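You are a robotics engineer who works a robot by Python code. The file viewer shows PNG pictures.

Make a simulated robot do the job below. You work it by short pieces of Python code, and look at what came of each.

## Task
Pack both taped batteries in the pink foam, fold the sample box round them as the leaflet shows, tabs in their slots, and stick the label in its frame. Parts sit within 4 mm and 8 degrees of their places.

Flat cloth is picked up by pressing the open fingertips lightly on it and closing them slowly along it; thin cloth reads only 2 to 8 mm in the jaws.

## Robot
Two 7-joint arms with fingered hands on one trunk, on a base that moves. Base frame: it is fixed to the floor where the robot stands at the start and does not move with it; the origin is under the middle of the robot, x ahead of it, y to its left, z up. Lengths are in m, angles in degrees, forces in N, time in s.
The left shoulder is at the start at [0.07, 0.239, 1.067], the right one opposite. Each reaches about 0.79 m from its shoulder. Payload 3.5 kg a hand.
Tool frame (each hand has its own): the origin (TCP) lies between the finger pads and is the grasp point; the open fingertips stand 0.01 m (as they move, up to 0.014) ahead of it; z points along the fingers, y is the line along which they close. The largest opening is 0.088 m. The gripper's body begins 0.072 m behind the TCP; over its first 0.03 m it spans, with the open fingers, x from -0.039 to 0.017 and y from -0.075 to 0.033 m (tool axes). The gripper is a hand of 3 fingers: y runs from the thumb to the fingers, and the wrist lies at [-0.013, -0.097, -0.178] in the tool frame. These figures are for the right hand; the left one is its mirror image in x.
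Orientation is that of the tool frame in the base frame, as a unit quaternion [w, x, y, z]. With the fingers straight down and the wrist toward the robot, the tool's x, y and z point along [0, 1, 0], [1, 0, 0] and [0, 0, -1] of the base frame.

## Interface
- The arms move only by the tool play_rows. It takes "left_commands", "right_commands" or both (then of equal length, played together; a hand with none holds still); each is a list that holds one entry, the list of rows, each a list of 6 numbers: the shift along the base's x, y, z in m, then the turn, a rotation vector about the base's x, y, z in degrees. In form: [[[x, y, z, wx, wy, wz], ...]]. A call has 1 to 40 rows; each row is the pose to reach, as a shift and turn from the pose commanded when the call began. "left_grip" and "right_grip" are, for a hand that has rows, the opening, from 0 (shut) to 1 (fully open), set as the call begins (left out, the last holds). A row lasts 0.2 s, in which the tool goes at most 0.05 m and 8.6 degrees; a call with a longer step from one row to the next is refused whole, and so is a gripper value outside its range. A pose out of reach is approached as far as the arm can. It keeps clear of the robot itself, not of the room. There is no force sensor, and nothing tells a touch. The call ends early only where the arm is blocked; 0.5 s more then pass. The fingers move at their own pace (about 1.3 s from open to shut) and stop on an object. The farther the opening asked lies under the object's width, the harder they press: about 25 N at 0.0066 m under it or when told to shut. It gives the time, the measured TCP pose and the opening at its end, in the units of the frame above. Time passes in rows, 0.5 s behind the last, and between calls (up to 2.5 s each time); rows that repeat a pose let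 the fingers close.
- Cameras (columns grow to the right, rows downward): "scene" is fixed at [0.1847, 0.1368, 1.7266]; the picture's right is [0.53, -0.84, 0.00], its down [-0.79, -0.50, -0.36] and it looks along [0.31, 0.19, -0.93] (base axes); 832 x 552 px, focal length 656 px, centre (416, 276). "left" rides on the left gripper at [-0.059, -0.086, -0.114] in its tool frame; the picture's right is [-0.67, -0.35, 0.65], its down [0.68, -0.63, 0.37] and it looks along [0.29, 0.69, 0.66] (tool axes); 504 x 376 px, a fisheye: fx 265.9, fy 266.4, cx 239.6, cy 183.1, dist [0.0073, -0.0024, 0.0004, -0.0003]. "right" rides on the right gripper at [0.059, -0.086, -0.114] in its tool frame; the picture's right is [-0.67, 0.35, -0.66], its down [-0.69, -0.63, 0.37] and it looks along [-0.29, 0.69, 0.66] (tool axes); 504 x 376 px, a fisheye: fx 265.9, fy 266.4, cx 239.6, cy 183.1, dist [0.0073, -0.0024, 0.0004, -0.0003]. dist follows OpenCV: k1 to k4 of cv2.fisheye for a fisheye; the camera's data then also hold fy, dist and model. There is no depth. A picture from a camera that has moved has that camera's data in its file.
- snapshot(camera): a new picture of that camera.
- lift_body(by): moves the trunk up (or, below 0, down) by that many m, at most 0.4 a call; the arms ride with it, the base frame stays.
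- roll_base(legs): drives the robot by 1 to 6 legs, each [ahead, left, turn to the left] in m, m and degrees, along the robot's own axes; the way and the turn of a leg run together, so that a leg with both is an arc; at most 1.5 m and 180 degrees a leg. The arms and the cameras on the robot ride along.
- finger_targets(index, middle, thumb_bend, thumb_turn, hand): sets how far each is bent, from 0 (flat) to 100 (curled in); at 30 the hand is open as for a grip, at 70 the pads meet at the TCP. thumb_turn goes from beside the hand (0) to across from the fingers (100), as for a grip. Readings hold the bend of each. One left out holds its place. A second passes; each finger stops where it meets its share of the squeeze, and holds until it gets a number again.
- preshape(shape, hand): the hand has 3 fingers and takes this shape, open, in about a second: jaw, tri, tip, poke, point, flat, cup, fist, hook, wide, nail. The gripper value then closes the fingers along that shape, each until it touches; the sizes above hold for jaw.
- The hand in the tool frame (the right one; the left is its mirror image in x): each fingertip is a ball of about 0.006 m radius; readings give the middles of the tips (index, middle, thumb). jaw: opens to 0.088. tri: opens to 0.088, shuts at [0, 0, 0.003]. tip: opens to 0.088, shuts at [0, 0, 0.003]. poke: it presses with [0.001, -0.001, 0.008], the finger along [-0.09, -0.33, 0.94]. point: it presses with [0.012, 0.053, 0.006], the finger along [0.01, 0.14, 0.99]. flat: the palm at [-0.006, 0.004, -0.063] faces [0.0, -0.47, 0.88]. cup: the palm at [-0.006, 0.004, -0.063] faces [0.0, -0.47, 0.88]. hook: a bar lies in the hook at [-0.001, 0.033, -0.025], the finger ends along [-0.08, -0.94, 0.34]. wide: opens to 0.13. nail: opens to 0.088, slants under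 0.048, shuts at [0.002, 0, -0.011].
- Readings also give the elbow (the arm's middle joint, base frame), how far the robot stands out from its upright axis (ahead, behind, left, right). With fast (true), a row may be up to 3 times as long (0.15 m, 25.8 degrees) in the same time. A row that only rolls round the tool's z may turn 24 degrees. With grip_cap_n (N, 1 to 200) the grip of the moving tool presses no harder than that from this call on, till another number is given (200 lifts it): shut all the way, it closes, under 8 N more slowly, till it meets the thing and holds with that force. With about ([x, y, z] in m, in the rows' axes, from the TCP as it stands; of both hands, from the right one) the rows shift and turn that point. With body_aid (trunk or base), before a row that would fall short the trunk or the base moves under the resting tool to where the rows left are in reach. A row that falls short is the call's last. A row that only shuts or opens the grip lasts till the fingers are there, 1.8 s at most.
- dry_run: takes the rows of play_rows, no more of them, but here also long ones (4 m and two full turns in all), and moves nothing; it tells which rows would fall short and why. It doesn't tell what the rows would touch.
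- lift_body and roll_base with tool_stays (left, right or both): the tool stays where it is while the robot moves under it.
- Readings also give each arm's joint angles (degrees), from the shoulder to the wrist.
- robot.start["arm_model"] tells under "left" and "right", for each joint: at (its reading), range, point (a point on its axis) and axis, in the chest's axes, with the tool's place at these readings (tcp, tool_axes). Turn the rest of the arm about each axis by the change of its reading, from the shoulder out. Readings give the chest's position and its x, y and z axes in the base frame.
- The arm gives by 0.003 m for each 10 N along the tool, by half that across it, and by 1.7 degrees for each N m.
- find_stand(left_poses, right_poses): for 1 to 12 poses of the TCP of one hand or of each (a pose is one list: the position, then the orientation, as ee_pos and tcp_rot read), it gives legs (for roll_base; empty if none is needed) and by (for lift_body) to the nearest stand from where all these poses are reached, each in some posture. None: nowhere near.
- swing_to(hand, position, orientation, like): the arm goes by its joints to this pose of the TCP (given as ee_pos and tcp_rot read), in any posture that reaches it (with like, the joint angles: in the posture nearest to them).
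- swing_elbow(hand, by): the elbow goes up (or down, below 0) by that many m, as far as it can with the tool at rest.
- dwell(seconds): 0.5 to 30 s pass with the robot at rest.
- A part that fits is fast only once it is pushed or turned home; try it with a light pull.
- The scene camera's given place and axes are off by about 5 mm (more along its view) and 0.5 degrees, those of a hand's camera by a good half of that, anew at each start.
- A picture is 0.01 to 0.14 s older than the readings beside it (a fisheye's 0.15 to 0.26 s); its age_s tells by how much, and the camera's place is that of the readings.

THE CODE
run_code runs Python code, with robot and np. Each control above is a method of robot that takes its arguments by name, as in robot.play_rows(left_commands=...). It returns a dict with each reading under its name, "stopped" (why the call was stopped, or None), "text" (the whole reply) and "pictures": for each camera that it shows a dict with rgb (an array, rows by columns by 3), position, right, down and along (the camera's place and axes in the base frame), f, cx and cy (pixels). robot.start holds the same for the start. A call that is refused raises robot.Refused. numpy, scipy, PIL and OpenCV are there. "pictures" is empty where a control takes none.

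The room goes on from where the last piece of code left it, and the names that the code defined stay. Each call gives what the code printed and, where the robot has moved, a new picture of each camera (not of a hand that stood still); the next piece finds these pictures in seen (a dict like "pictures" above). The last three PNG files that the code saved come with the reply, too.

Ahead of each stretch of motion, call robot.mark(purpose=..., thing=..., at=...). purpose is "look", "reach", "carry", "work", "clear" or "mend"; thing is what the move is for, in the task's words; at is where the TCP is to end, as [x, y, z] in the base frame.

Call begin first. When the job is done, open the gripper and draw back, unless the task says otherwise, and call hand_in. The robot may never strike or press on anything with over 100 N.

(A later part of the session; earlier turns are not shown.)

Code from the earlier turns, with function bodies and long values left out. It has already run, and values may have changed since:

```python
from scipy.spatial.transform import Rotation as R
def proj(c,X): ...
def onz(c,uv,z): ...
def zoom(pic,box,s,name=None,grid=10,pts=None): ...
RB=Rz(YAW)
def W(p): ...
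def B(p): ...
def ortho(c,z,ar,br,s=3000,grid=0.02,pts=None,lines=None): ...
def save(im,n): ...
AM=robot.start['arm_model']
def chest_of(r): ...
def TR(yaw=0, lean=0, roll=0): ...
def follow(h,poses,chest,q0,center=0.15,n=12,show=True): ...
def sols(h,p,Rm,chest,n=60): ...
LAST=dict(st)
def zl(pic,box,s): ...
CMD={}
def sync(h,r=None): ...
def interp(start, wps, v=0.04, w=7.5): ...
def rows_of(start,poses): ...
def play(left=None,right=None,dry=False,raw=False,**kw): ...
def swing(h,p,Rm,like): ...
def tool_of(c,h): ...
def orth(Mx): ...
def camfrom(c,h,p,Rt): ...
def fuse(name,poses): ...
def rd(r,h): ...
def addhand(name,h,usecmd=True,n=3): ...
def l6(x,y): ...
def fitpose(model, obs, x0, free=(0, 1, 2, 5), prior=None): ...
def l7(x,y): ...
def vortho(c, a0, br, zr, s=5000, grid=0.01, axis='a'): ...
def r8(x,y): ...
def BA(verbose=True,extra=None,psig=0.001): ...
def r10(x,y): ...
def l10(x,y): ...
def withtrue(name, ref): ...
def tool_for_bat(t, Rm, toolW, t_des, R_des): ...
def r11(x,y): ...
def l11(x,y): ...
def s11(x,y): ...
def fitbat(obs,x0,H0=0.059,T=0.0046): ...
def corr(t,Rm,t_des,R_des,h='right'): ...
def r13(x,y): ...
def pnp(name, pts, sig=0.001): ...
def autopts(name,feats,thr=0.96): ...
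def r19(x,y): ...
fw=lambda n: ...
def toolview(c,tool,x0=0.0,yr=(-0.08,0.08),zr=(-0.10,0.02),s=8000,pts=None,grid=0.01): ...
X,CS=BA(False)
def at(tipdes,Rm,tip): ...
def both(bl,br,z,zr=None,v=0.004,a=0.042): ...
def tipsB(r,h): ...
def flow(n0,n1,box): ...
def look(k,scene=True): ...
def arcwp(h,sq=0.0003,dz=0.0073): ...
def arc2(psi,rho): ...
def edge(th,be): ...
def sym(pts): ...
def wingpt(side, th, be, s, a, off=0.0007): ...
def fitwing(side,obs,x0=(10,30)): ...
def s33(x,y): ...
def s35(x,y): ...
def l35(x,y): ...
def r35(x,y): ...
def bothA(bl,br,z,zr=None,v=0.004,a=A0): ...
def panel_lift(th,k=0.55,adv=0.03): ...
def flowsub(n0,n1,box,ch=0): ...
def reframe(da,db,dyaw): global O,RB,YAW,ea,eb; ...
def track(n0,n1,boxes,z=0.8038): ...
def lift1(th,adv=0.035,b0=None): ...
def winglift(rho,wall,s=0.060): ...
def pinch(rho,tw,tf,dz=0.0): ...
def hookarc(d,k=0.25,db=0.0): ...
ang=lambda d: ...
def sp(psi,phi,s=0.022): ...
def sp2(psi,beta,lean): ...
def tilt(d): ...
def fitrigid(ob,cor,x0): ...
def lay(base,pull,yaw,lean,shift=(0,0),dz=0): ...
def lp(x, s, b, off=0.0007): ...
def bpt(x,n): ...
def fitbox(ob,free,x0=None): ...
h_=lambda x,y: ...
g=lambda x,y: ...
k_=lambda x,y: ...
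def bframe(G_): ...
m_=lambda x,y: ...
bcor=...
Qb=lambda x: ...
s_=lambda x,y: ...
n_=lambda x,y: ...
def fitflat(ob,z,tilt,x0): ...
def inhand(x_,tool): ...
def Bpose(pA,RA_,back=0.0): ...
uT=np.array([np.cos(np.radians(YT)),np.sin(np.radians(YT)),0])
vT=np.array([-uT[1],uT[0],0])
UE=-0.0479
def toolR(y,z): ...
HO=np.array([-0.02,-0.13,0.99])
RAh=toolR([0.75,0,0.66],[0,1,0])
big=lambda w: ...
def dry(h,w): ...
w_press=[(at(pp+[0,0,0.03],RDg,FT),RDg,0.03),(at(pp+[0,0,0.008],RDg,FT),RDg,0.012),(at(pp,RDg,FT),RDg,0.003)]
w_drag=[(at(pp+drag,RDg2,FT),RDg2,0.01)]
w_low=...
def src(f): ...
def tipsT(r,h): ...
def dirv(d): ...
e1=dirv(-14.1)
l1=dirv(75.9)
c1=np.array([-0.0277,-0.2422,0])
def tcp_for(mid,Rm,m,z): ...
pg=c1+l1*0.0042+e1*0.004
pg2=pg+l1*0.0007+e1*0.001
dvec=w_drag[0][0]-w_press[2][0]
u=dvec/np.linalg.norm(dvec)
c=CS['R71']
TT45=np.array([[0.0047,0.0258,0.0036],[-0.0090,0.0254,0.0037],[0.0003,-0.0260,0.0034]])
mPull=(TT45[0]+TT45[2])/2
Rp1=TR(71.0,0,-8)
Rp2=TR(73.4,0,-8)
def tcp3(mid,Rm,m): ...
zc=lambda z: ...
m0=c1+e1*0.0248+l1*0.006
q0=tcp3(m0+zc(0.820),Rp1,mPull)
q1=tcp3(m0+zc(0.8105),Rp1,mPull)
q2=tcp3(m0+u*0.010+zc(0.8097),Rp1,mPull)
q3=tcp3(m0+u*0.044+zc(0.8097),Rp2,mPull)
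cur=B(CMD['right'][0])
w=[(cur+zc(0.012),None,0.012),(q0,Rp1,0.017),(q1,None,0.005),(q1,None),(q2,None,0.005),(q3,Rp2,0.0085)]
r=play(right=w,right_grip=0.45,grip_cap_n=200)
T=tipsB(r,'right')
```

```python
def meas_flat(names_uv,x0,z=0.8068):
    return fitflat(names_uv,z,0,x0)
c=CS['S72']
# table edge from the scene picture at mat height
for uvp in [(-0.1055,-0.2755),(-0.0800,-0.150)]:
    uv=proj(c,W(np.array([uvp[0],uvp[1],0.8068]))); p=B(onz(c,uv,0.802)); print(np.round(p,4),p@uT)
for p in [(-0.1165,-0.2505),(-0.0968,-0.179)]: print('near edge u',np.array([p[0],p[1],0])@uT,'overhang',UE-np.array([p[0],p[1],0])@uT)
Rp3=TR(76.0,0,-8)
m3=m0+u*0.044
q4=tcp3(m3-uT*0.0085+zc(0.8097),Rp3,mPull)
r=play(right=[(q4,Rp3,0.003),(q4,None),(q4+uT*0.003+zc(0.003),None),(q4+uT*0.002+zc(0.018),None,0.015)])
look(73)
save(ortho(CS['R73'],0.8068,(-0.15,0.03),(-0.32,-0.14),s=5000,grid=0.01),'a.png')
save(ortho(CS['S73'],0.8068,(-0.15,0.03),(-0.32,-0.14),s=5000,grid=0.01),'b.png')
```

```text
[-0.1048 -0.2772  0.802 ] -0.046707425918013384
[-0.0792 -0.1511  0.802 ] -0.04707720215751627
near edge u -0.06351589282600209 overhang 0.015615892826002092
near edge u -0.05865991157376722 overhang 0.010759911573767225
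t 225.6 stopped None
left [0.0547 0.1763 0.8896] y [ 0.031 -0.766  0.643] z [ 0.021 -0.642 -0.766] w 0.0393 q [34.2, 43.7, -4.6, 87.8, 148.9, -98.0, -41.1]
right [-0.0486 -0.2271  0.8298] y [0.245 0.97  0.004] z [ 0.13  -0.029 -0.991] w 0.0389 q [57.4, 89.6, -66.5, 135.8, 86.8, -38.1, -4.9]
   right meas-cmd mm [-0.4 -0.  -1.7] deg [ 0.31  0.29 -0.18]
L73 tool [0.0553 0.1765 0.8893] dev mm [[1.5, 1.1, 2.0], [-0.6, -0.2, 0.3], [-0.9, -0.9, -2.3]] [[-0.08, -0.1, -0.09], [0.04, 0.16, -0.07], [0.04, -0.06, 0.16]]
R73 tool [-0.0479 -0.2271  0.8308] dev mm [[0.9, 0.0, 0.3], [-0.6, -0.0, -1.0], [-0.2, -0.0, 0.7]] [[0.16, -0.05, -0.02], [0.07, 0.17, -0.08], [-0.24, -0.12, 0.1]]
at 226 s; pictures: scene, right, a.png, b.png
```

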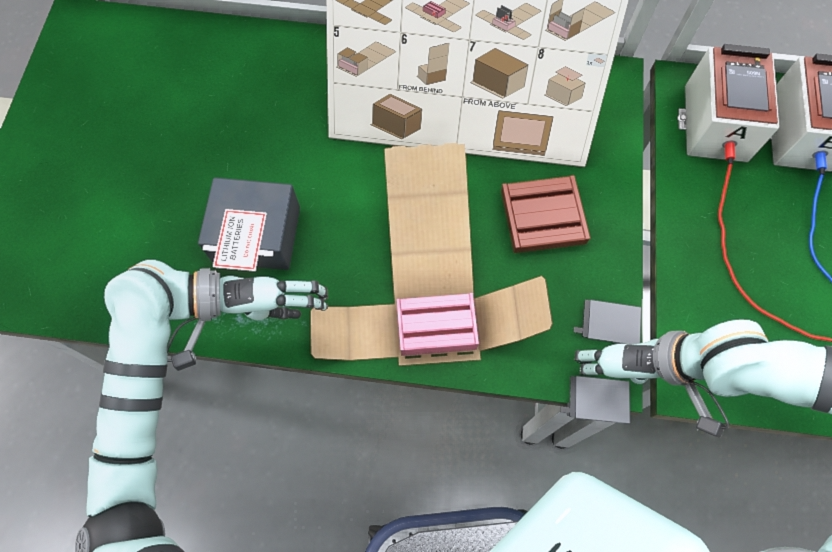

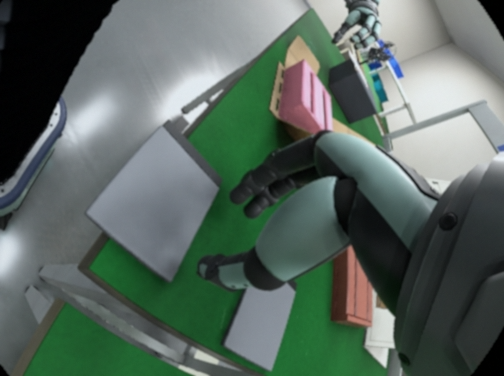

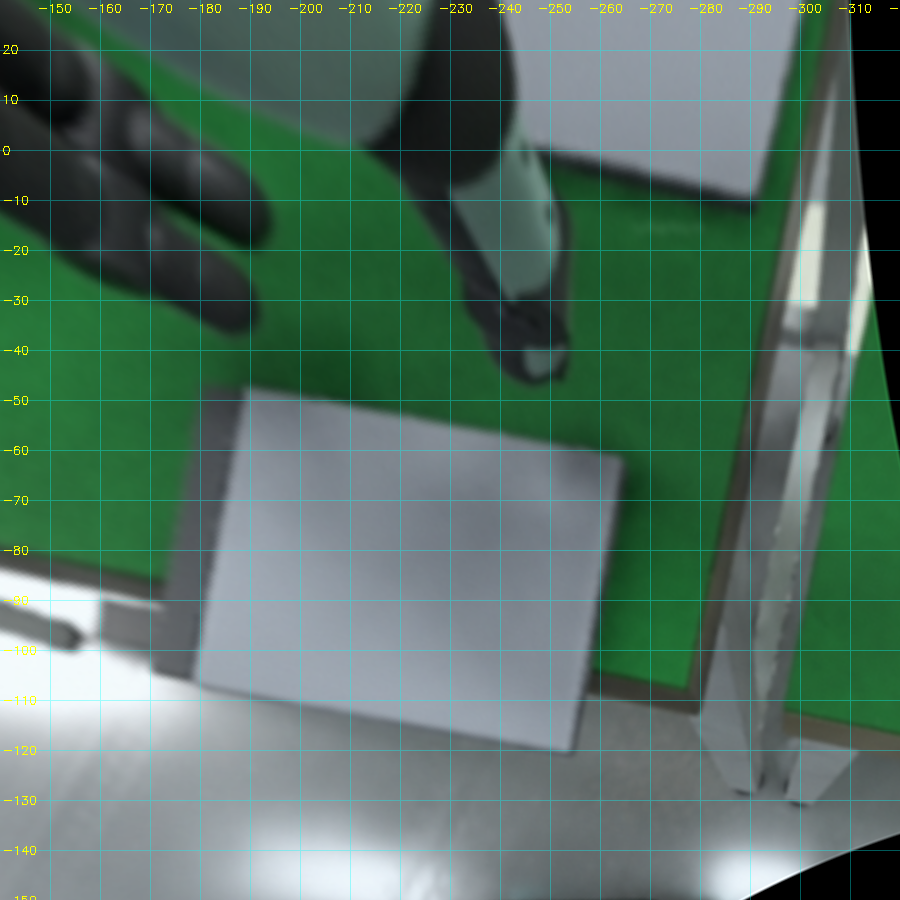

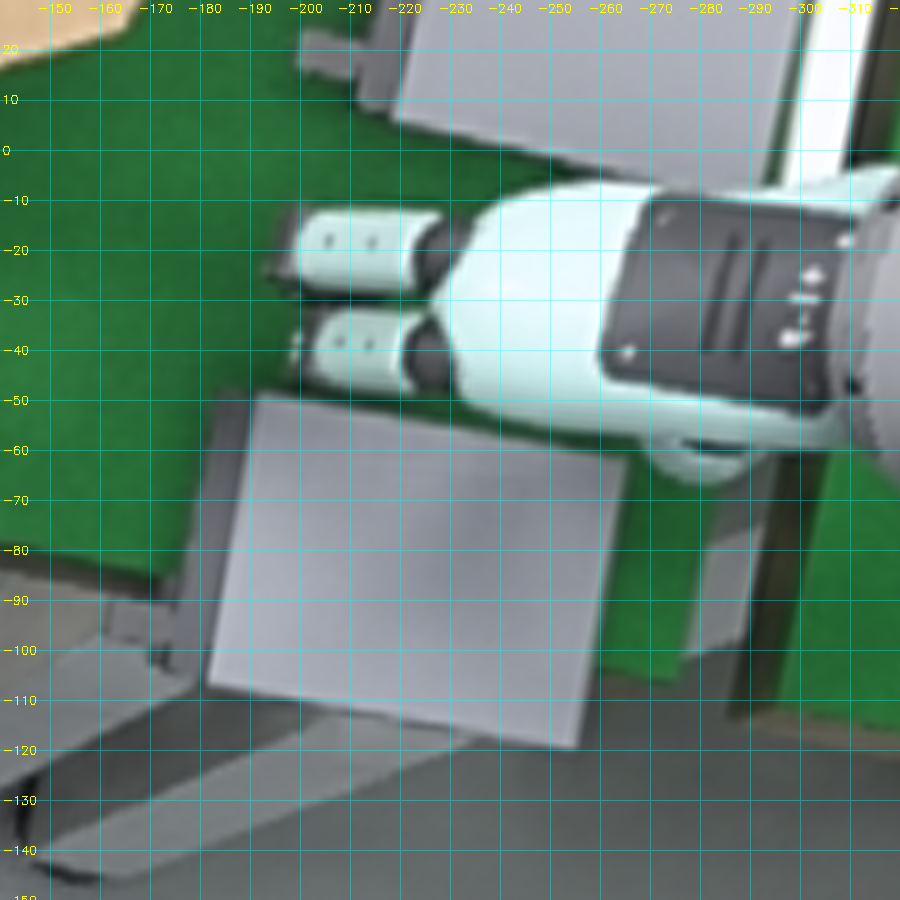

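```python
x1b=np.array([-0.0841,-0.2228,0.8044,-100.1,0,0])
def plan_pinch(xb_,yawp,depth=0.0105,zt=0.8046):
    Q=Qb(xb_); Rm=TR(yawp,-88)
    tipmid=xb_[:3]+Q[:,1]*(-0.0295+depth)+Q[:,0]*(-0.002); tipmid[2]=zt
    g=tipmid-RB.T@Rm@np.array([0,0,0.003])
    return g,Rm
for yp in (10,15,20,25):
    g,Rm=plan_pinch(x1b,yp)
    zax=(RB.T@Rm)[:,2]
    w=[(np.array([-0.125,-0.28,0.855]),w_low[1][1]),(np.array([-0.165,-0.272,0.827]),w_low[2][1]),(g-zax*0.045,Rm),(g,Rm)]
    print(yp,np.round(g,4)); play(right=[(p,r_,0.03) for p,r_ in w],dry=True)
```

```text
10 [-0.1054 -0.218   0.8047]
20 rows every row is in reach
right fingertips at the last pose, as now bent (base frame): [[0.452, -0.004, 0.829], [0.462, -0.014, 0.829], [0.453, -0.01, 0.776]]
15 [-0.1054 -0.2183  0.8047]
19 rows every row is in reach
right fingertips at the last pose, as now bent (base frame): [[0.451, -0.004, 0.829], [0.462, -0.013, 0.829], [0.453, -0.01, 0.776]]
20 [-0.1053 -0.2185  0.8047]
18 rows every row is in reach
right fingertips at the last pose, as now bent (base frame): [[0.451, -0.004, 0.829], [0.463, -0.012, 0.829], [0.453, -0.01, 0.776]]
25 [-0.1052 -0.2188  0.8047]
18 rows every row is in reach
right fingertips at the last pose, as now bent (base frame): [[0.45, -0.005, 0.829], [0.463, -0.011, 0.829], [0.453, -0.01, 0.776]]
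at 226 s; pictures: scene
```

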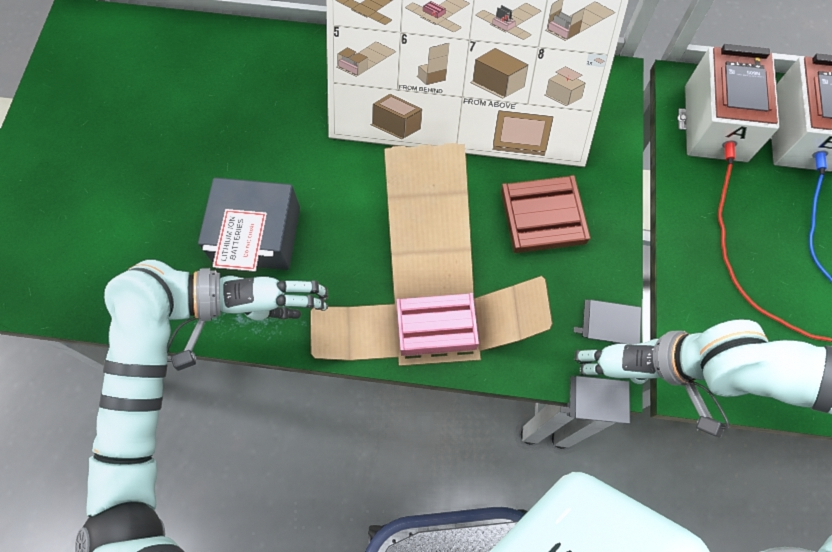

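```python
def handpts(h,w):
    s=1 if h=='right' else -1; g=w/2+0.006; P=[]
    for x,xb in((0.005,0.008),(-0.009,-0.014)):
        ch=[(x,g,0.003,0.0065),((x*2+xb)/3,min(g+0.014,0.053),-0.014,0.008),((x+2*xb)/3,0.040+g*0.25,-0.036,0.010),(xb,0.022,-0.072,0.012)]
        for A_,B_ in zip(ch[:-1],ch[1:]):
            for t in(0,.33,.66,1): P.append(np.array(A_)*(1-t)+np.array(B_)*t)
    ch=[(0,-g,0.003,0.0065),(0,-min(g+0.010,0.048),-0.018,0.009),(0,-0.030-g*0.2,-0.05,0.014),(0,-0.030,-0.085,0.018)]
    for A_,B_ in zip(ch[:-1],ch[1:]):
        for t in(0,.33,.66,1): P.append(np.array(A_)*(1-t)+np.array(B_)*t)
    for x in(-0.027,0.005):
        for y,z in((0.021,-0.084),(-0.02,-0.084),(-0.06,-0.09),(-0.0,-0.11)): P.append(np.array([x,y,z,0.013]))
    P.append(np.array([-0.013,-0.06,-0.135,0.042]));P.append(np.array([-0.013,-0.097,-0.178,0.05]));P.append(np.array([0.062,-0.09,-0.12,0.022]));P.append(np.array([0.03,-0.085,-0.135,0.012]))
    P=np.array(P);P[:,0]*=s;return P
def boxdist(P,c,Q,hs):
    d=np.abs((P-c)@Q)-hs
    return np.linalg.norm(np.maximum(d,0),axis=-1)+np.minimum(d.max(-1),0)
QT=np.stack([uT,vT,[0,0,1]],1)
OBS={'table':(uT*(UE+0.4)+vT*0+zc(0.802-0.02),QT,np.array([0.4,1.5,0.02]))}
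def sweep(h,wps,w,obs,start=None,P=None,sub=3):
    P=handpts(h,w) if P is None else P
    st=start or CMD[h]; path=[st]+interp(st,[(p[0],p[1],0.01) for p in wps],w=3)
    out={}
    for i,(p,Rm) in enumerate(path):
        X_=B(p+P[:,:3]@Rm.T)
        for n,(c_,Q_,hs) in obs.items():
            d=boxdist(X_,c_,Q_,hs)-P[:,3];k=d.argmin()
            if n not in out or d[k]<out[n][0]: out[n]=(d[k],np.round(B(p),3),np.round(P[k,:3],3))
    for n,v in out.items(): print('  %-10s %.1f mm at TCP'%(n,v[0]*1000),v[1],'pt',v[2])
def batobs(x_): return (x_[:3]-Qb(x_)[:,0]*0.004,Qb(x_),np.array([0.042,0.0295,0.0024]))
gP,RLo=plan_pinch(x1b,15)
zax=(RB.T@RLo)[:,2]
w_low=[(np.array([-0.110,-0.262,0.850]),TR(50,-32),0.035),(np.array([-0.155,-0.255,0.825]),TR(28,-66),0.035),(gP-zax*0.035,RLo,0.025)]
sweep('right',w_low,0.04,dict(OBS,bat=batobs(x1b)))
sweep('right',w_low+[(gP,RLo)],0.04,dict(OBS,bat=batobs(x1b)))
play(right=w_low,dry=True)
```

```text
table      19.3 mm at TCP [-0.048 -0.227  0.832] pt [0.005 0.026 0.003]
  bat        14.9 mm at TCP [-0.048 -0.227  0.832] pt [0.005 0.026 0.003]
  table      2.8 mm at TCP [-0.105 -0.218  0.805] pt [ 0.    -0.026  0.003]
  bat        14.9 mm at TCP [-0.048 -0.227  0.832] pt [0.005 0.026 0.003]
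16 rows every row is in reach
right fingertips at the last pose, as now bent (base frame): [[0.43, -0.032, 0.831], [0.441, -0.04, 0.831], [0.431, -0.038, 0.778]]
at 226 s; pictures: scene
```

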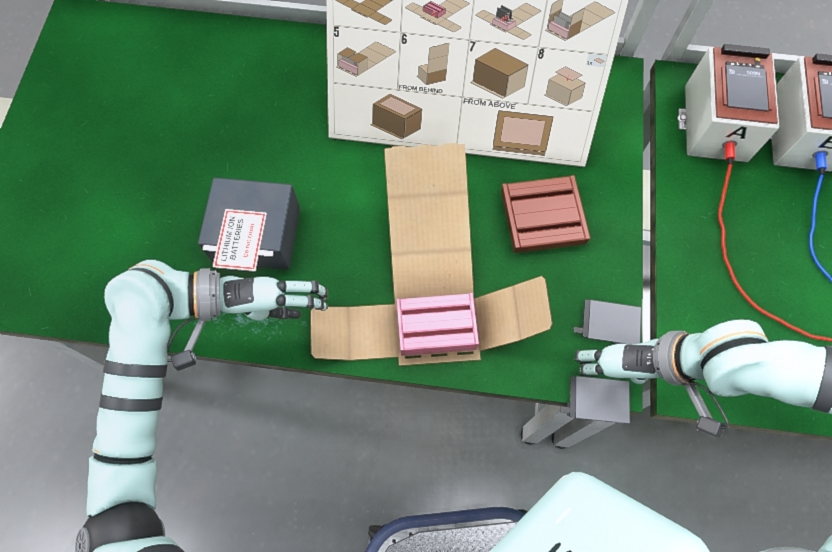

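```python
gP,RLo=plan_pinch(x1b,15,depth=0.0098)
w_low[-1]=(gP-zax*0.028,RLo,0.025)
robot.mark(purpose='reach',thing='battery 1 (pinch its overhanging edge)',at=W(gP).tolist())
r=play(right=w_low,right_grip=0.33)
print(np.round(tipsB(r,'right'),4))
look(74)
save(zoom(CS['R74'],(100,60,400,340),3.5),'a.png')
save(ortho(CS['S74'],0.8068,(-0.19,0.0),(-0.32,-0.14),s=5000,grid=0.01),'b.png')
```

```text
t 229.9 stopped None
left [0.0548 0.1769 0.8893] y [ 0.031 -0.766  0.643] z [ 0.021 -0.642 -0.766] w 0.0393 q [34.3, 43.4, -4.9, 87.0, 148.9, -98.2, -41.4]
right [-0.1341 -0.2257  0.8045] y [0.025 0.009 1.   ] z [ 0.964  0.266 -0.026] w 0.0288 q [-28.9, 20.1, -19.9, 108.2, -10.9, 72.4, -23.7]
   right meas-cmd mm [-1.  -0.3 -1.2] deg [ 0.04 -0.5   0.41]
[[-0.1315 -0.2197  0.8251]
 [-0.1272 -0.2327  0.8245]
 [-0.1312 -0.225   0.7828]]
L74 tool [0.0554 0.1769 0.8891] dev mm [[1.6, 1.3, 1.9], [-0.6, -0.0, 0.2], [-1.0, -1.3, -2.1]] [[-0.1, -0.09, -0.09], [0.05, 0.15, -0.07], [0.05, -0.06, 0.16]]
R74 tool [-0.1338 -0.2256  0.8049] dev mm [[-0.4, -0.1, -0.3], [-0.3, -0.1, -0.4], [0.7, 0.2, 0.8]] [[-0.09, -0.09, 0.12], [0.07, -0.2, 0.14], [0.02, 0.29, -0.27]]
at 230 s; pictures: scene, right, a.png, b.png
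```

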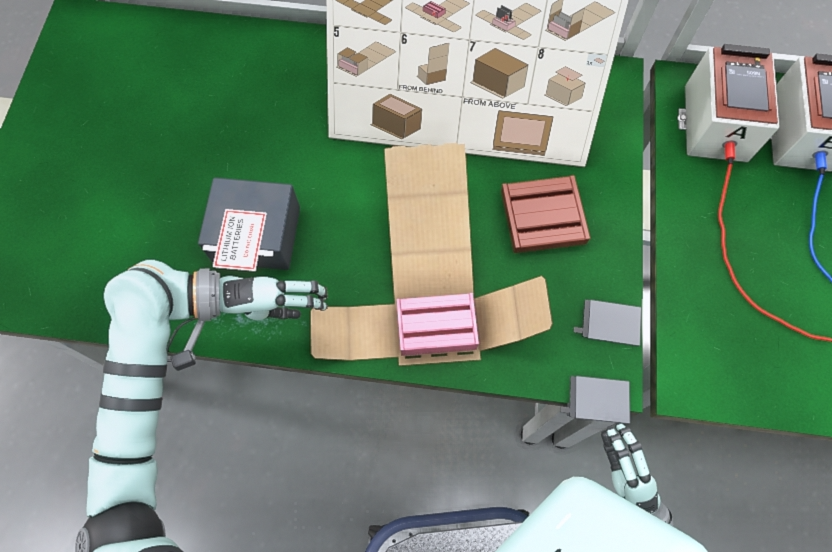

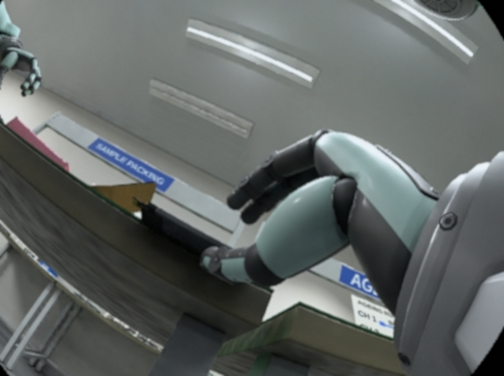

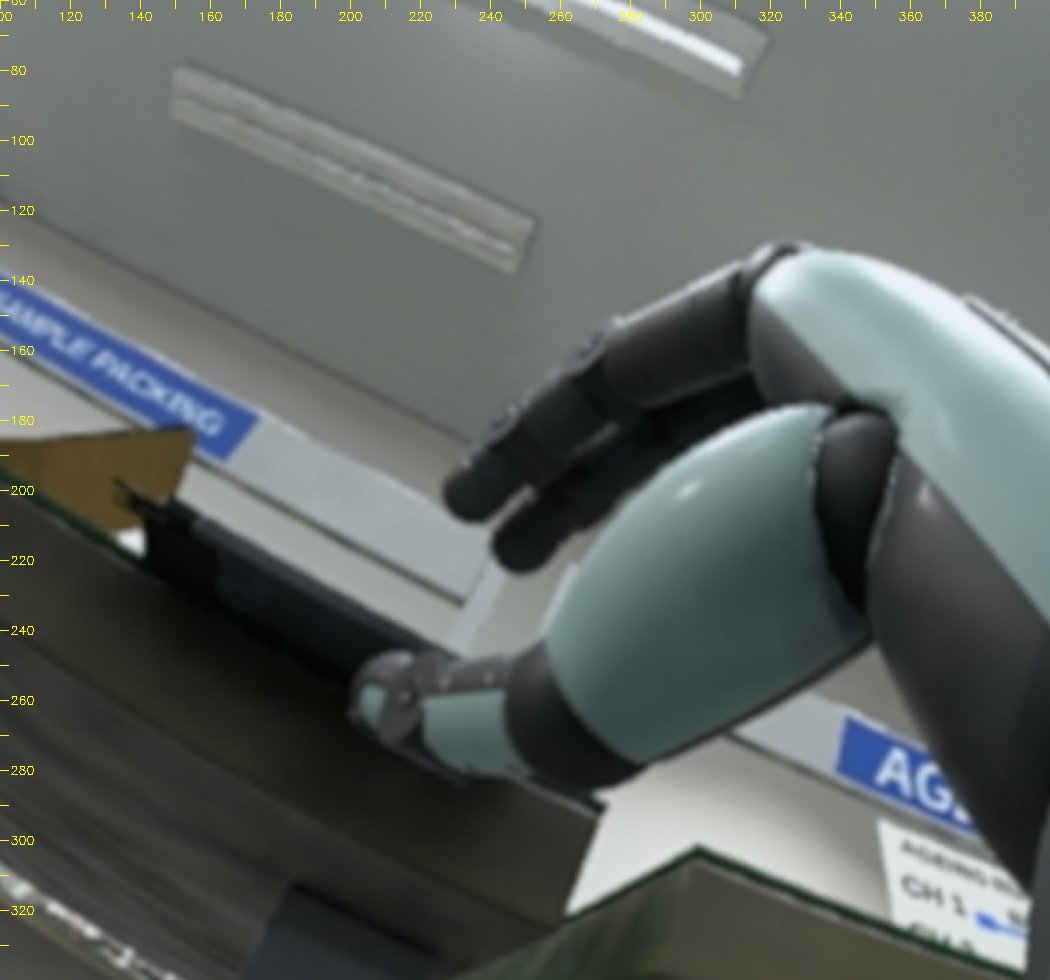

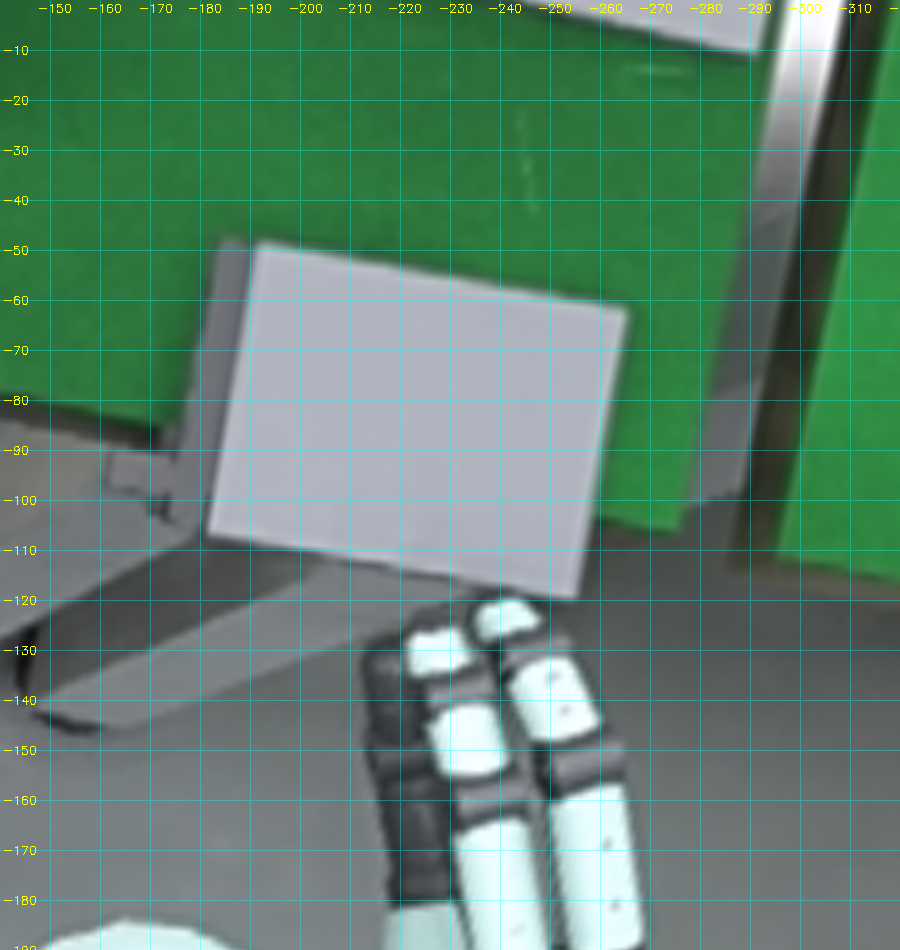

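```python
g1=gP+np.array([0.0006,0,0.0011])
r=play(right=[(g1-zax*0.008,None,0.02),(g1,None,0.008)])
print(np.round(tipsB(r,'right'),4))
r=play(right=[(g1,None)],right_grip=0.0,grip_cap_n=20)
T=tipsB(r,'right');print(np.round(T,4),'depth',np.round((T-x1b[:3])@Qb(x1b)[:,1]+0.0295,4))
look(75)
save(zoom(CS['R75'],(100,100,340,340),4.2),'a.png')
save(ortho(CS['S75'],0.8068,(-0.19,0.0),(-0.32,-0.14),s=5000,grid=0.01),'b.png')
```

```text
t 230.8 stopped None
left [0.0548 0.1767 0.8894] y [ 0.031 -0.766  0.643] z [ 0.021 -0.642 -0.766] w 0.0393 q [34.3, 43.4, -4.9, 87.1, 148.9, -98.2, -41.4]
right [-0.1061 -0.2185  0.8051] y [0.027 0.011 1.   ] z [ 0.963  0.267 -0.029] w 0.0288 q [-24.6, 18.8, -19.6, 107.2, -9.1, 68.3, -22.6]
   right meas-cmd mm [-0.7 -0.3 -0.7] deg [-0.12 -0.41  0.49]
[[-0.1036 -0.2125  0.8257]
 [-0.0992 -0.2254  0.8251]
 [-0.1033 -0.2179  0.7834]]
t 232.7 stopped None
left [0.0547 0.1767 0.8894] y [ 0.031 -0.766  0.643] z [ 0.021 -0.642 -0.766] w 0.0393 q [34.3, 43.4, -4.9, 87.0, 148.9, -98.2, -41.4]
right [-0.1065 -0.2187  0.8051] y [0.027 0.01  1.   ] z [ 0.963  0.268 -0.029] w 0.0006 q [-24.7, 18.8, -19.6, 107.2, -9.1, 68.3, -22.6]
   right meas-cmd mm [-1.  -0.6 -0.7] deg [-0.05 -0.36  0.56]
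[[-0.1045 -0.2137  0.8076]
 [-0.1012 -0.223   0.809 ]
 [-0.1048 -0.2173  0.7975]] depth [0.0079 0.0127 0.0082]
L75 tool [0.0553 0.1768 0.8892] dev mm [[1.5, 1.2, 2.0], [-0.6, -0.1, 0.2], [-1.0, -1.1, -2.2]] [[-0.1, -0.09, -0.09], [0.05, 0.15, -0.07], [0.04, -0.06, 0.16]]
R75 tool [-0.1063 -0.2187  0.8055] dev mm [[-0.7, -0.6, 0.2], [-0.1, 0.0, -0.4], [0.9, 0.6, 0.3]] [[-0.02, -0.22, 0.03], [-0.02, -0.07, 0.27], [0.03, 0.29, -0.3]]
at 233 s; pictures: scene, right, a.png, b.png
```

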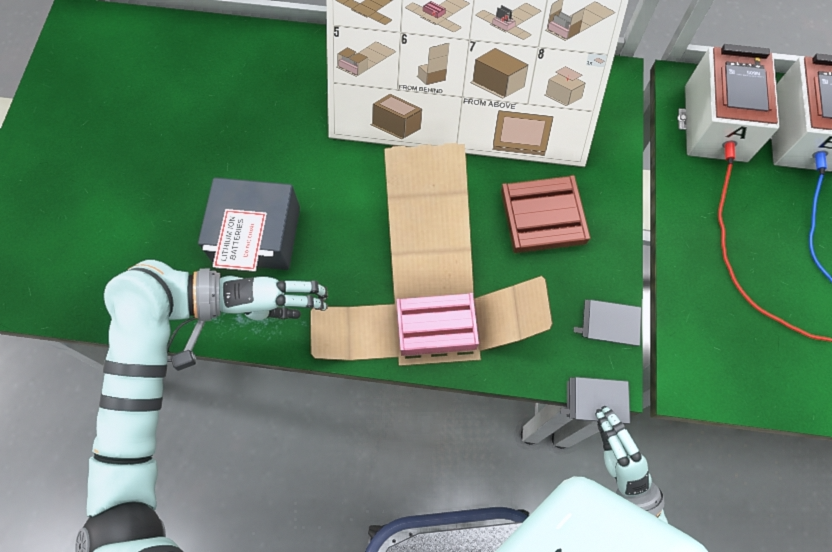

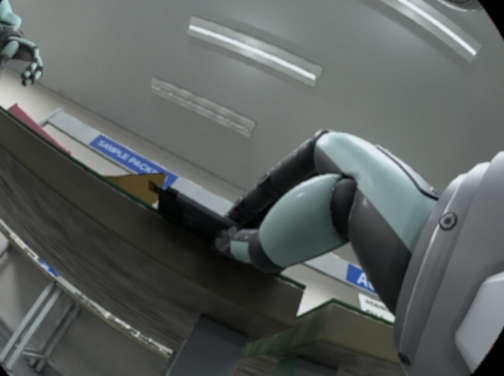

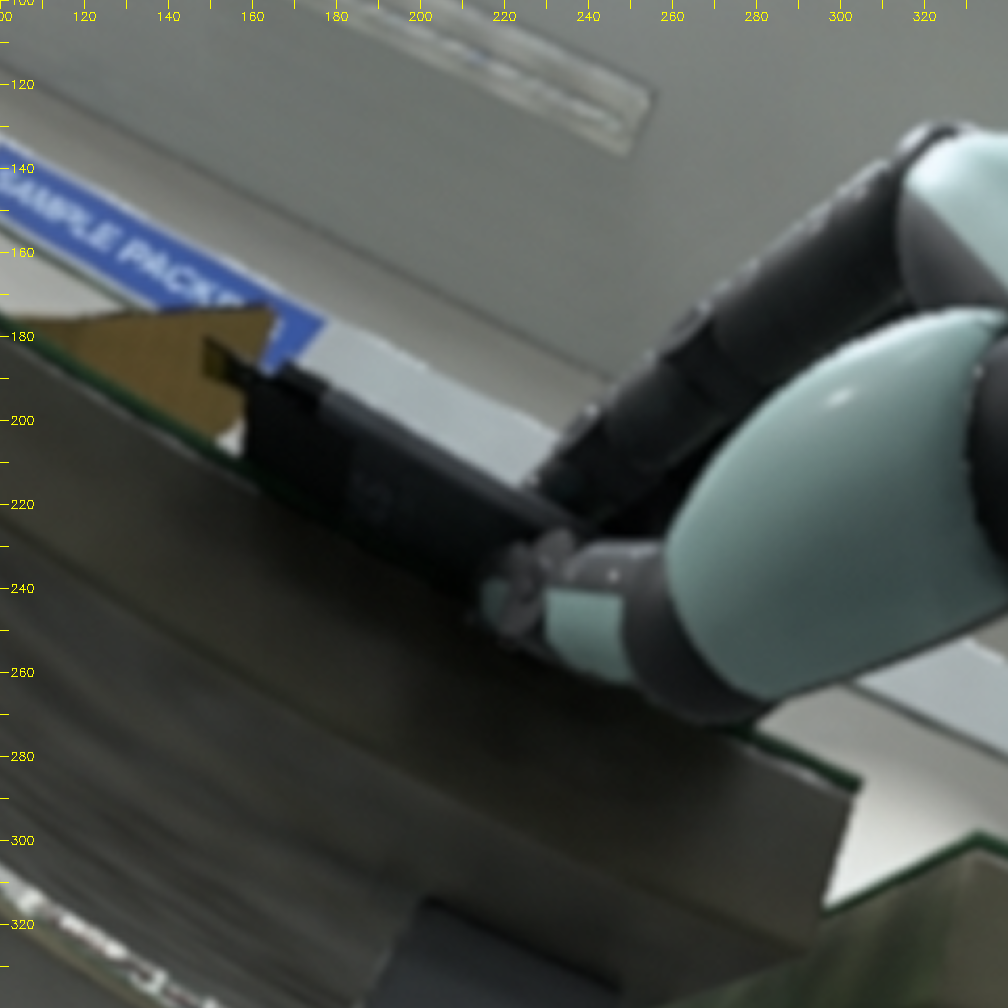

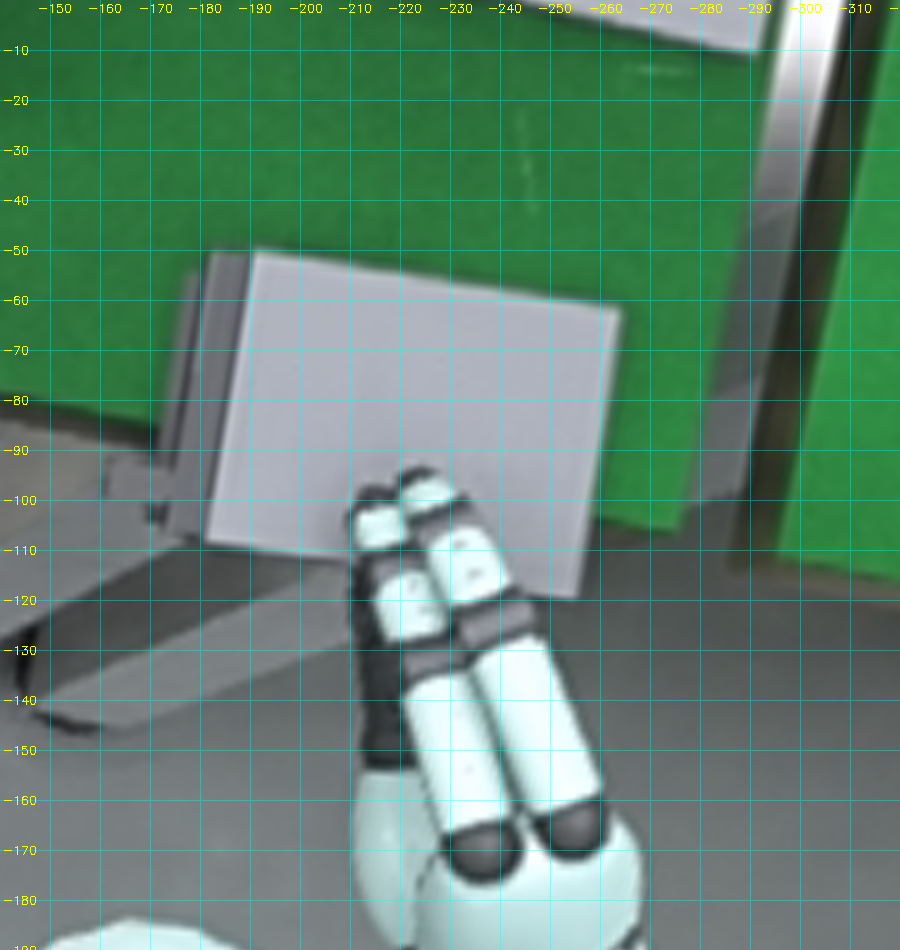

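```python
robot.mark(purpose='carry',thing='battery 1 (to the left hand, then into the foam)',at=W(HO).tolist())
r=play(right=[(g1+zc(0.006),None,0.006),(g1+zc(0.035)+uT*0.02,None,0.018)])
T=tipsB(r,'right');print(np.round(T,4))
look(76)
save(zoom(CS['R76'],(100,100,340,340),4.2),'a.png')
save(zoom(CS['S76'],(550,340,670,440),8),'b.png')
```

```text
t 233.7 stopped None
left [0.0548 0.1767 0.8894] y [ 0.031 -0.766  0.643] z [ 0.021 -0.642 -0.766] w 0.0393 q [34.3, 43.4, -4.9, 87.1, 148.9, -98.2, -41.4]
right [-0.0865 -0.2221  0.8418] y [0.029 0.01  1.   ] z [ 0.964  0.264 -0.031] w 0.0001 q [-24.2, 19.8, -17.7, 114.8, -4.4, 58.7, -19.5]
   right meas-cmd mm [-0.7  0.1  1. ] deg [-0.03 -0.25  0.31]
[[-0.085  -0.2153  0.8451]
 [-0.0803 -0.2274  0.8457]
 [-0.0849 -0.2207  0.8342]]
L76 tool [0.0554 0.1768 0.8892] dev mm [[1.6, 1.2, 2.0], [-0.6, -0.1, 0.2], [-1.0, -1.2, -2.2]] [[-0.1, -0.09, -0.09], [0.05, 0.15, -0.07], [0.05, -0.06, 0.16]]
R76 tool [-0.0865 -0.2222  0.8413] dev mm [[-0.7, -0.1, 0.0], [0.0, 0.1, 0.5], [0.7, 0.0, -0.5]] [[-0.04, -0.09, 0.27], [0.0, -0.08, 0.02], [0.03, 0.17, -0.29]]
at 234 s; pictures: scene, right, a.png, b.png
```

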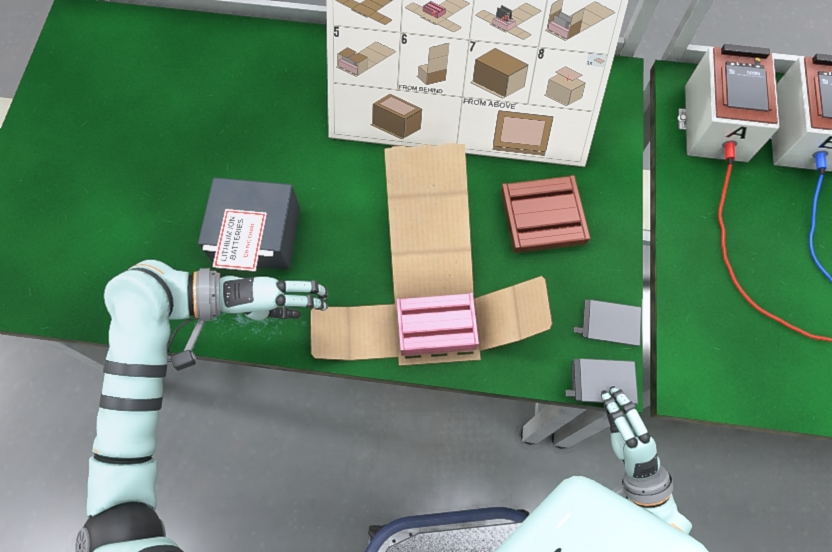

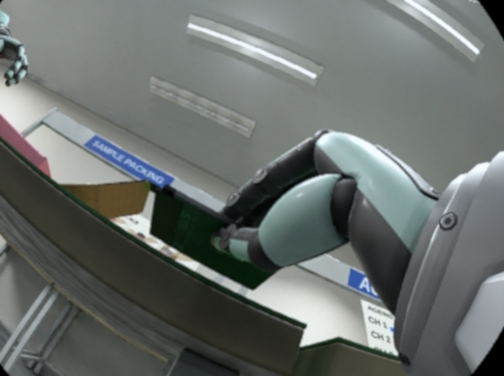

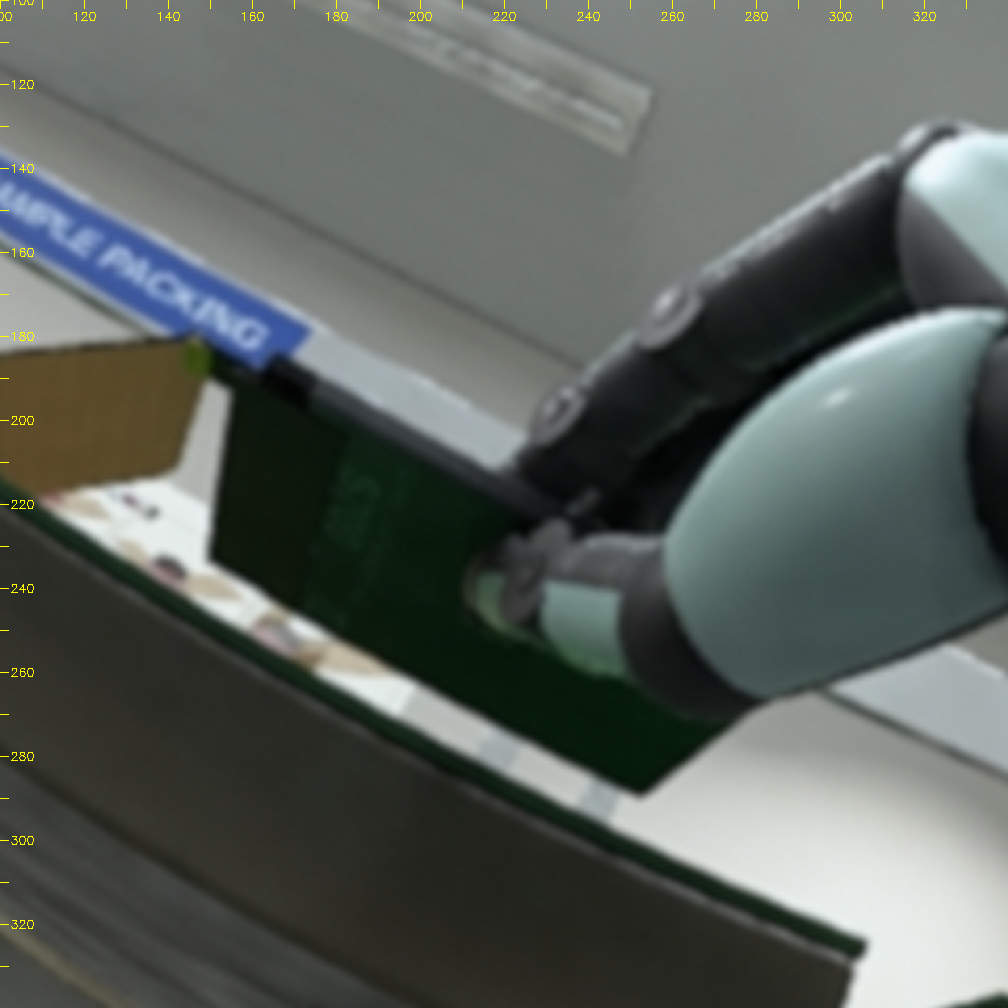

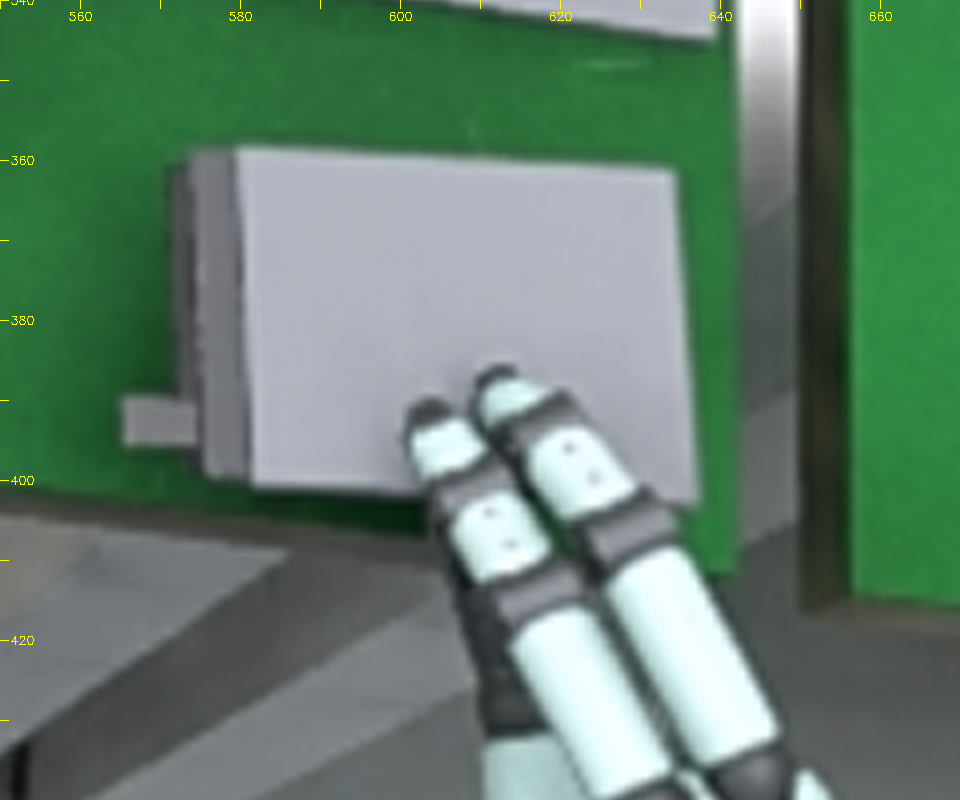

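```python
bc3={}
for k,v in bcor.items():
    bc3[k+'+']=np.array([v[0],v[1],0.0024]); bc3[k+'-']=np.array([v[0],v[1],-0.0024])
cS,cR=CS['S76'],CS['R76']
ob=[(cS,'TT+',(579.7,358.4)),(cS,'TN+',(634.3,361.2)),(cS,'BN+',(637.3,403.4)),(cS,'BT+',(581.6,400.8)),(cR,'TN-',(252.5,289.5)),(cR,'BT+',(175.5,189.5)),(cR,'BT-',(173.5,196))]
xh=fitrigid([(c_,n,np.array(uv)) for c_,n,uv in ob],bc3,np.array([-0.064,-0.226,0.838,-100,0,0]))
toolnow=CS['R76'].get('tool') if isinstance(CS['R76'],dict) else None
print([k for k in CS['R76'].keys()])
pin,Qin=inhand(xh,toolnow if toolnow is not None else CMD['right']); print(np.round(pin,4));print(np.round(Qin,3))
```

```text
[ -0.0655  -0.2254   0.8381 -97.9472  -2.004   -2.3133] [-0.5  0.1 -0.1  0.1  0.   0.1 -0.7 -0.2  0.1 -0.1  1.3  0.5 -0.9 -0.3]
['position', 'right', 'down', 'along', 'f', 'cx', 'cy', 'fy', 'dist', 'model', 'age_s', 'rgb', 'tool', 'raw']
[-0.0086 -0.0026  0.0195]
[[-0.918 -0.395  0.015]
 [ 0.021 -0.011  1.   ]
 [-0.395  0.918  0.019]]
at 234 s; pictures: none, as the robot has not moved
```

```python
def Qw_from(RA): return np.stack([-RA[:,0],RA[:,2],RA[:,1]],1)   # battery axes (world) from a right tool frame with ey along z
def tool_for(cb,Qw,pin_,Qin_):
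    Rt=Qw@Qin_.T; return np.array(cb,float)-RB.T@Rt@pin_,Rt
Qho=Qw_from(RAh); cHO=HO+np.array([0,0.022,0])
print(np.round(RB.T@Qho,3))
pR,RR=tool_for(cHO,Qho,pin,Qin); print(np.round(pR,4),np.round(RB.T@RR,3))
def slerpR(R0_,R1_,t): return R.from_rotvec(R.from_matrix(R1_@R0_.T).as_rotvec()*t).as_matrix()@R0_
w_ho=[(np.array([-0.065,-0.215,0.92]),slerpR(CMD['right'][1],RR,0.4),0.035),(pR,RR,0.035)]
play(right=w_ho,dry=True)
ch=chest_of(LAST)
qs=follow('right',[(W(p[0]),p[1]) for p in w_ho],ch,LAST['right_joint angles'])
print(np.array(AM['right']['range']).T)
_=sols('right',W(pR),RR,ch)
```

```text
[[ 0.661 -0.     0.751]
 [ 0.     1.     0.   ]
 [-0.751  0.     0.661]]
[-0.0183 -0.1294  0.9916] [[-0.596  0.764 -0.247]
 [-0.395 -0.011  0.918]
 [ 0.699  0.645  0.309]]
15 rows every row is in reach
right fingertips at the last pose, as now bent (base frame): [[0.467, 0.111, 0.997], [0.47, 0.121, 0.989], [0.462, 0.109, 0.987]]
right [-0.065 -0.215  0.92 ] [-12.  51. -20. 126.  22.  46.  13.] err 0.0000 worst 0.0000 elbow [-0.43 -0.5   0.91] w [-0.35 -0.46  0.87]
right [-0.0183 -0.1294  0.9916] [ 33.  57. -50. 110.  20.  61.  69.] err 0.0000 worst 0.0000 elbow [-0.22 -0.5   0.94] w [-0.15 -0.44  0.9 ]
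[[ -66.  -23. -147.    2. -164. -164. -172.]
 [ 170.  147.  147.  144.  164.  164.  172.]]
   [ 17.  34. -20. 109. -21.  52. 109.] margin 35 elbow [-0.29 -0.43  0.84] [-0.2  -0.39  0.83]
   [ 27.  52. -40. 109.  11.  57.  79.] margin 34 elbow [-0.24 -0.49  0.91] [-0.17 -0.43  0.88]
   [  38.   61.  -57.  110. -119.  -66.  -82.] margin 34 elbow [-0.21 -0.5   0.96] [-0.14 -0.44  0.92]
   [ 55.  66. -79. 110.  34.  79.  47.] margin 33 elbow [-0.17 -0.5   1.01] [-0.11 -0.44  0.95]
   [ 63.  66. -89. 110. -94. -85. -89.] margin 33 elbow [-0.15 -0.49  1.03] [-0.1  -0.44  0.97]
   [ 13.   3.   5. 109. 148. -73.  -1.] margin 16 elbow [-0.32 -0.29  0.8 ] [-0.22 -0.29  0.8 ]
at 234 s; pictures: scene
```

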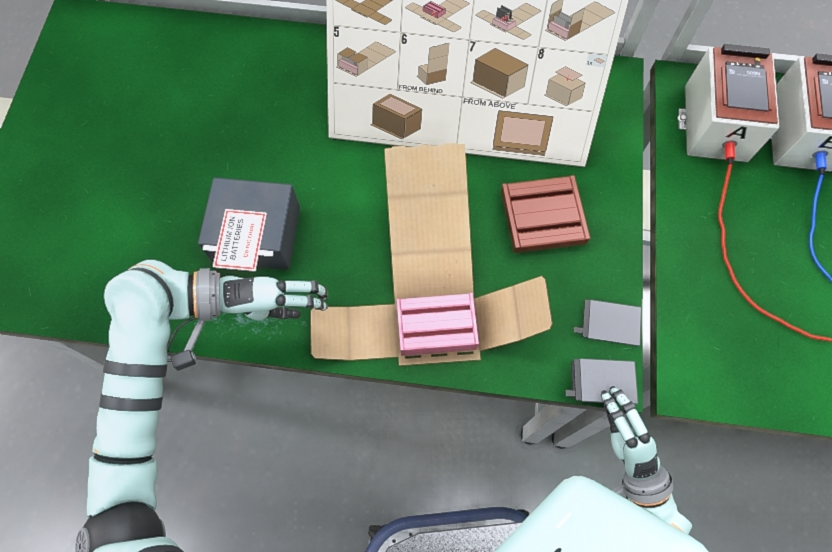

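```python
cHO=np.array([-0.02,-0.108,1.02])
pR,RR=tool_for(cHO,Qho,pin,Qin)
w_ho=[(np.array([-0.075,-0.215,0.93]),slerpR(CMD['right'][1],RR,0.35),0.035),(pR,RR,0.035)]
OBS['wingR']=(np.array([0.04,-0.11,0.85]),np.eye(3),np.array([0.045,0.055,0.045]))
OBS['wingL']=(np.array([0.04,0.12,0.82]),np.eye(3),np.array([0.045,0.065,0.02]))
OBS['disp']=(np.array([0.2,0.27,0.84]),np.eye(3),np.array([0.09,0.075,0.04]))
OBS['foam']=(np.array([0.04,0.002,0.82]),np.eye(3),np.array([0.04,0.056,0.0185]))
sweep('right',w_ho,0.003,OBS)
def left_tool(Qw):   # left tool frame that takes the top edge: z=-ey, y=ez
    return np.stack([Qw[:,0],Qw[:,2],-Qw[:,1]],1)
RL=left_tool(Qho); eyb=(RB.T@Qho)[:,1]
pL=cHO+eyb*0.0215
wl=[(np.array([0.04,0.15,0.95]),slerpR(CMD['left'][1],RL,0.35),0.035),(pL+eyb*0.045,RL,0.035)]
sweep('left',wl,0.03,OBS)
play(left=wl,right=w_ho,dry=True)
wl2=wl+[(pL,RL),(pL+eyb*0.04,RL),(np.array([0.045,0.0,0.95]),slerpR(RL,TR(0,0),0.6)),(np.array([0.059,0,0.92]),TR(0,0)),(np.array([0.059,0,0.862]),TR(0,0))]
dry('left',wl2)
qs=follow('left',[(W(p[0]),p[1]) for p in wl2],ch,LAST['left_joint angles'])
sweep('left',wl2,0.003,OBS)
```

```text
table      14.2 mm at TCP [-0.086 -0.222  0.841] pt [ 0.    -0.022 -0.029]
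  wingR      45.4 mm at TCP [-0.018 -0.129  1.022] pt [-0.027 -0.06  -0.09 ]
  wingL      247.5 mm at TCP [-0.018 -0.129  1.022] pt [-0.009  0.008  0.003]
  disp       361.0 mm at TCP [-0.018 -0.129  1.022] pt [-0.009  0.008  0.003]
  foam       165.1 mm at TCP [-0.018 -0.129  1.022] pt [-0.027 -0.06  -0.09 ]
  table      62.7 mm at TCP [0.054 0.176 0.887] pt [-0.    -0.021  0.003]
  wingR      102.9 mm at TCP [-0.009 -0.007  1.007] pt [-0.    -0.021  0.003]
  wingL      25.0 mm at TCP [0.054 0.176 0.887] pt [-0.    -0.021  0.003]
  disp       36.8 mm at TCP [0.054 0.176 0.887] pt [ 0.027 -0.06  -0.09 ]
  foam       106.0 mm at TCP [-0.02  -0.041  1.02 ] pt [ 0.013 -0.06  -0.135]
15 rows every row is in reach
left fingertips at the last pose, as now bent (base frame): [[0.428, 0.19, 1.04], [0.436, 0.196, 1.03], [0.399, 0.169, 1.002]]
right fingertips at the last pose, as now bent (base frame): [[0.467, 0.111, 1.027], [0.47, 0.121, 1.019], [0.462, 0.109, 1.017]]
every row is in reach
left fingertips at the last pose, as now bent (base frame): [[0.475, 0.274, 0.859], [0.467, 0.287, 0.859], [0.431, 0.247, 0.86]]
left [0.04 0.15 0.95] [ 30.  36.   3.  95. 149. -89. -24.] err 0.0001 worst 0.0001 elbow [-0.24  0.37  0.88] w [-0.14  0.38  0.89]
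left [-0.02   -0.0415  1.02  ] [ 17.   7. -15. 124.  98. -39.   6.] err 0.0000 worst 0.0001 elbow [-0.31  0.23  0.8 ] w [-0.23  0.2   0.83]
left [-0.02   -0.0865  1.02  ] [ 21.  10. -25. 122.  88. -26.   7.] err 0.0001 worst 0.0001 elbow [-0.29  0.24  0.81] w [-0.21  0.19  0.83]
left [-0.02   -0.0465  1.02  ] [ 21.  20. -24. 124.  99. -22.   2.] err 0.0001 worst 0.0001 elbow [-0.28  0.29  0.82] w [-0.21  0.24  0.84]
left [ 0.045 -0.     0.95 ] [ 42.  31. -25. 130.  57. -88.  85.] err 0.0000 worst 0.0001 elbow [-0.18  0.33  0.88] w [-0.13  0.26  0.93]
left [ 0.059 -0.     0.92 ] [  77.   35.  -55.  115.   86. -128.  125.] err 0.0002 worst 0.0002 elbow [-0.07  0.29  1.02] w [-0.04  0.2   1.04]
left [ 0.059 -0.     0.862] [  77.   37.  -66.  113.   75. -114.  123.] err 0.0001 worst 0.0001 elbow [-0.07  0.3   1.02] w [-0.04  0.21  1.02]
  table      50.5 mm at TCP [ 0.059 -0.     0.862] pt [-0.005  0.008  0.003]
  wingR      39.8 mm at TCP [ 0.059 -0.     0.862] pt [-0.007  0.035 -0.029]
  wingL      33.3 mm at TCP [0.054 0.176 0.887] pt [-0.    -0.008  0.003]
  disp       36.8 mm at TCP [0.054 0.176 0.887] pt [ 0.027 -0.06  -0.09 ]
  foam       14.0 mm at TCP [ 0.059 -0.     0.862] pt [-0.005  0.008  0.003]
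at 234 s; pictures: scene
```

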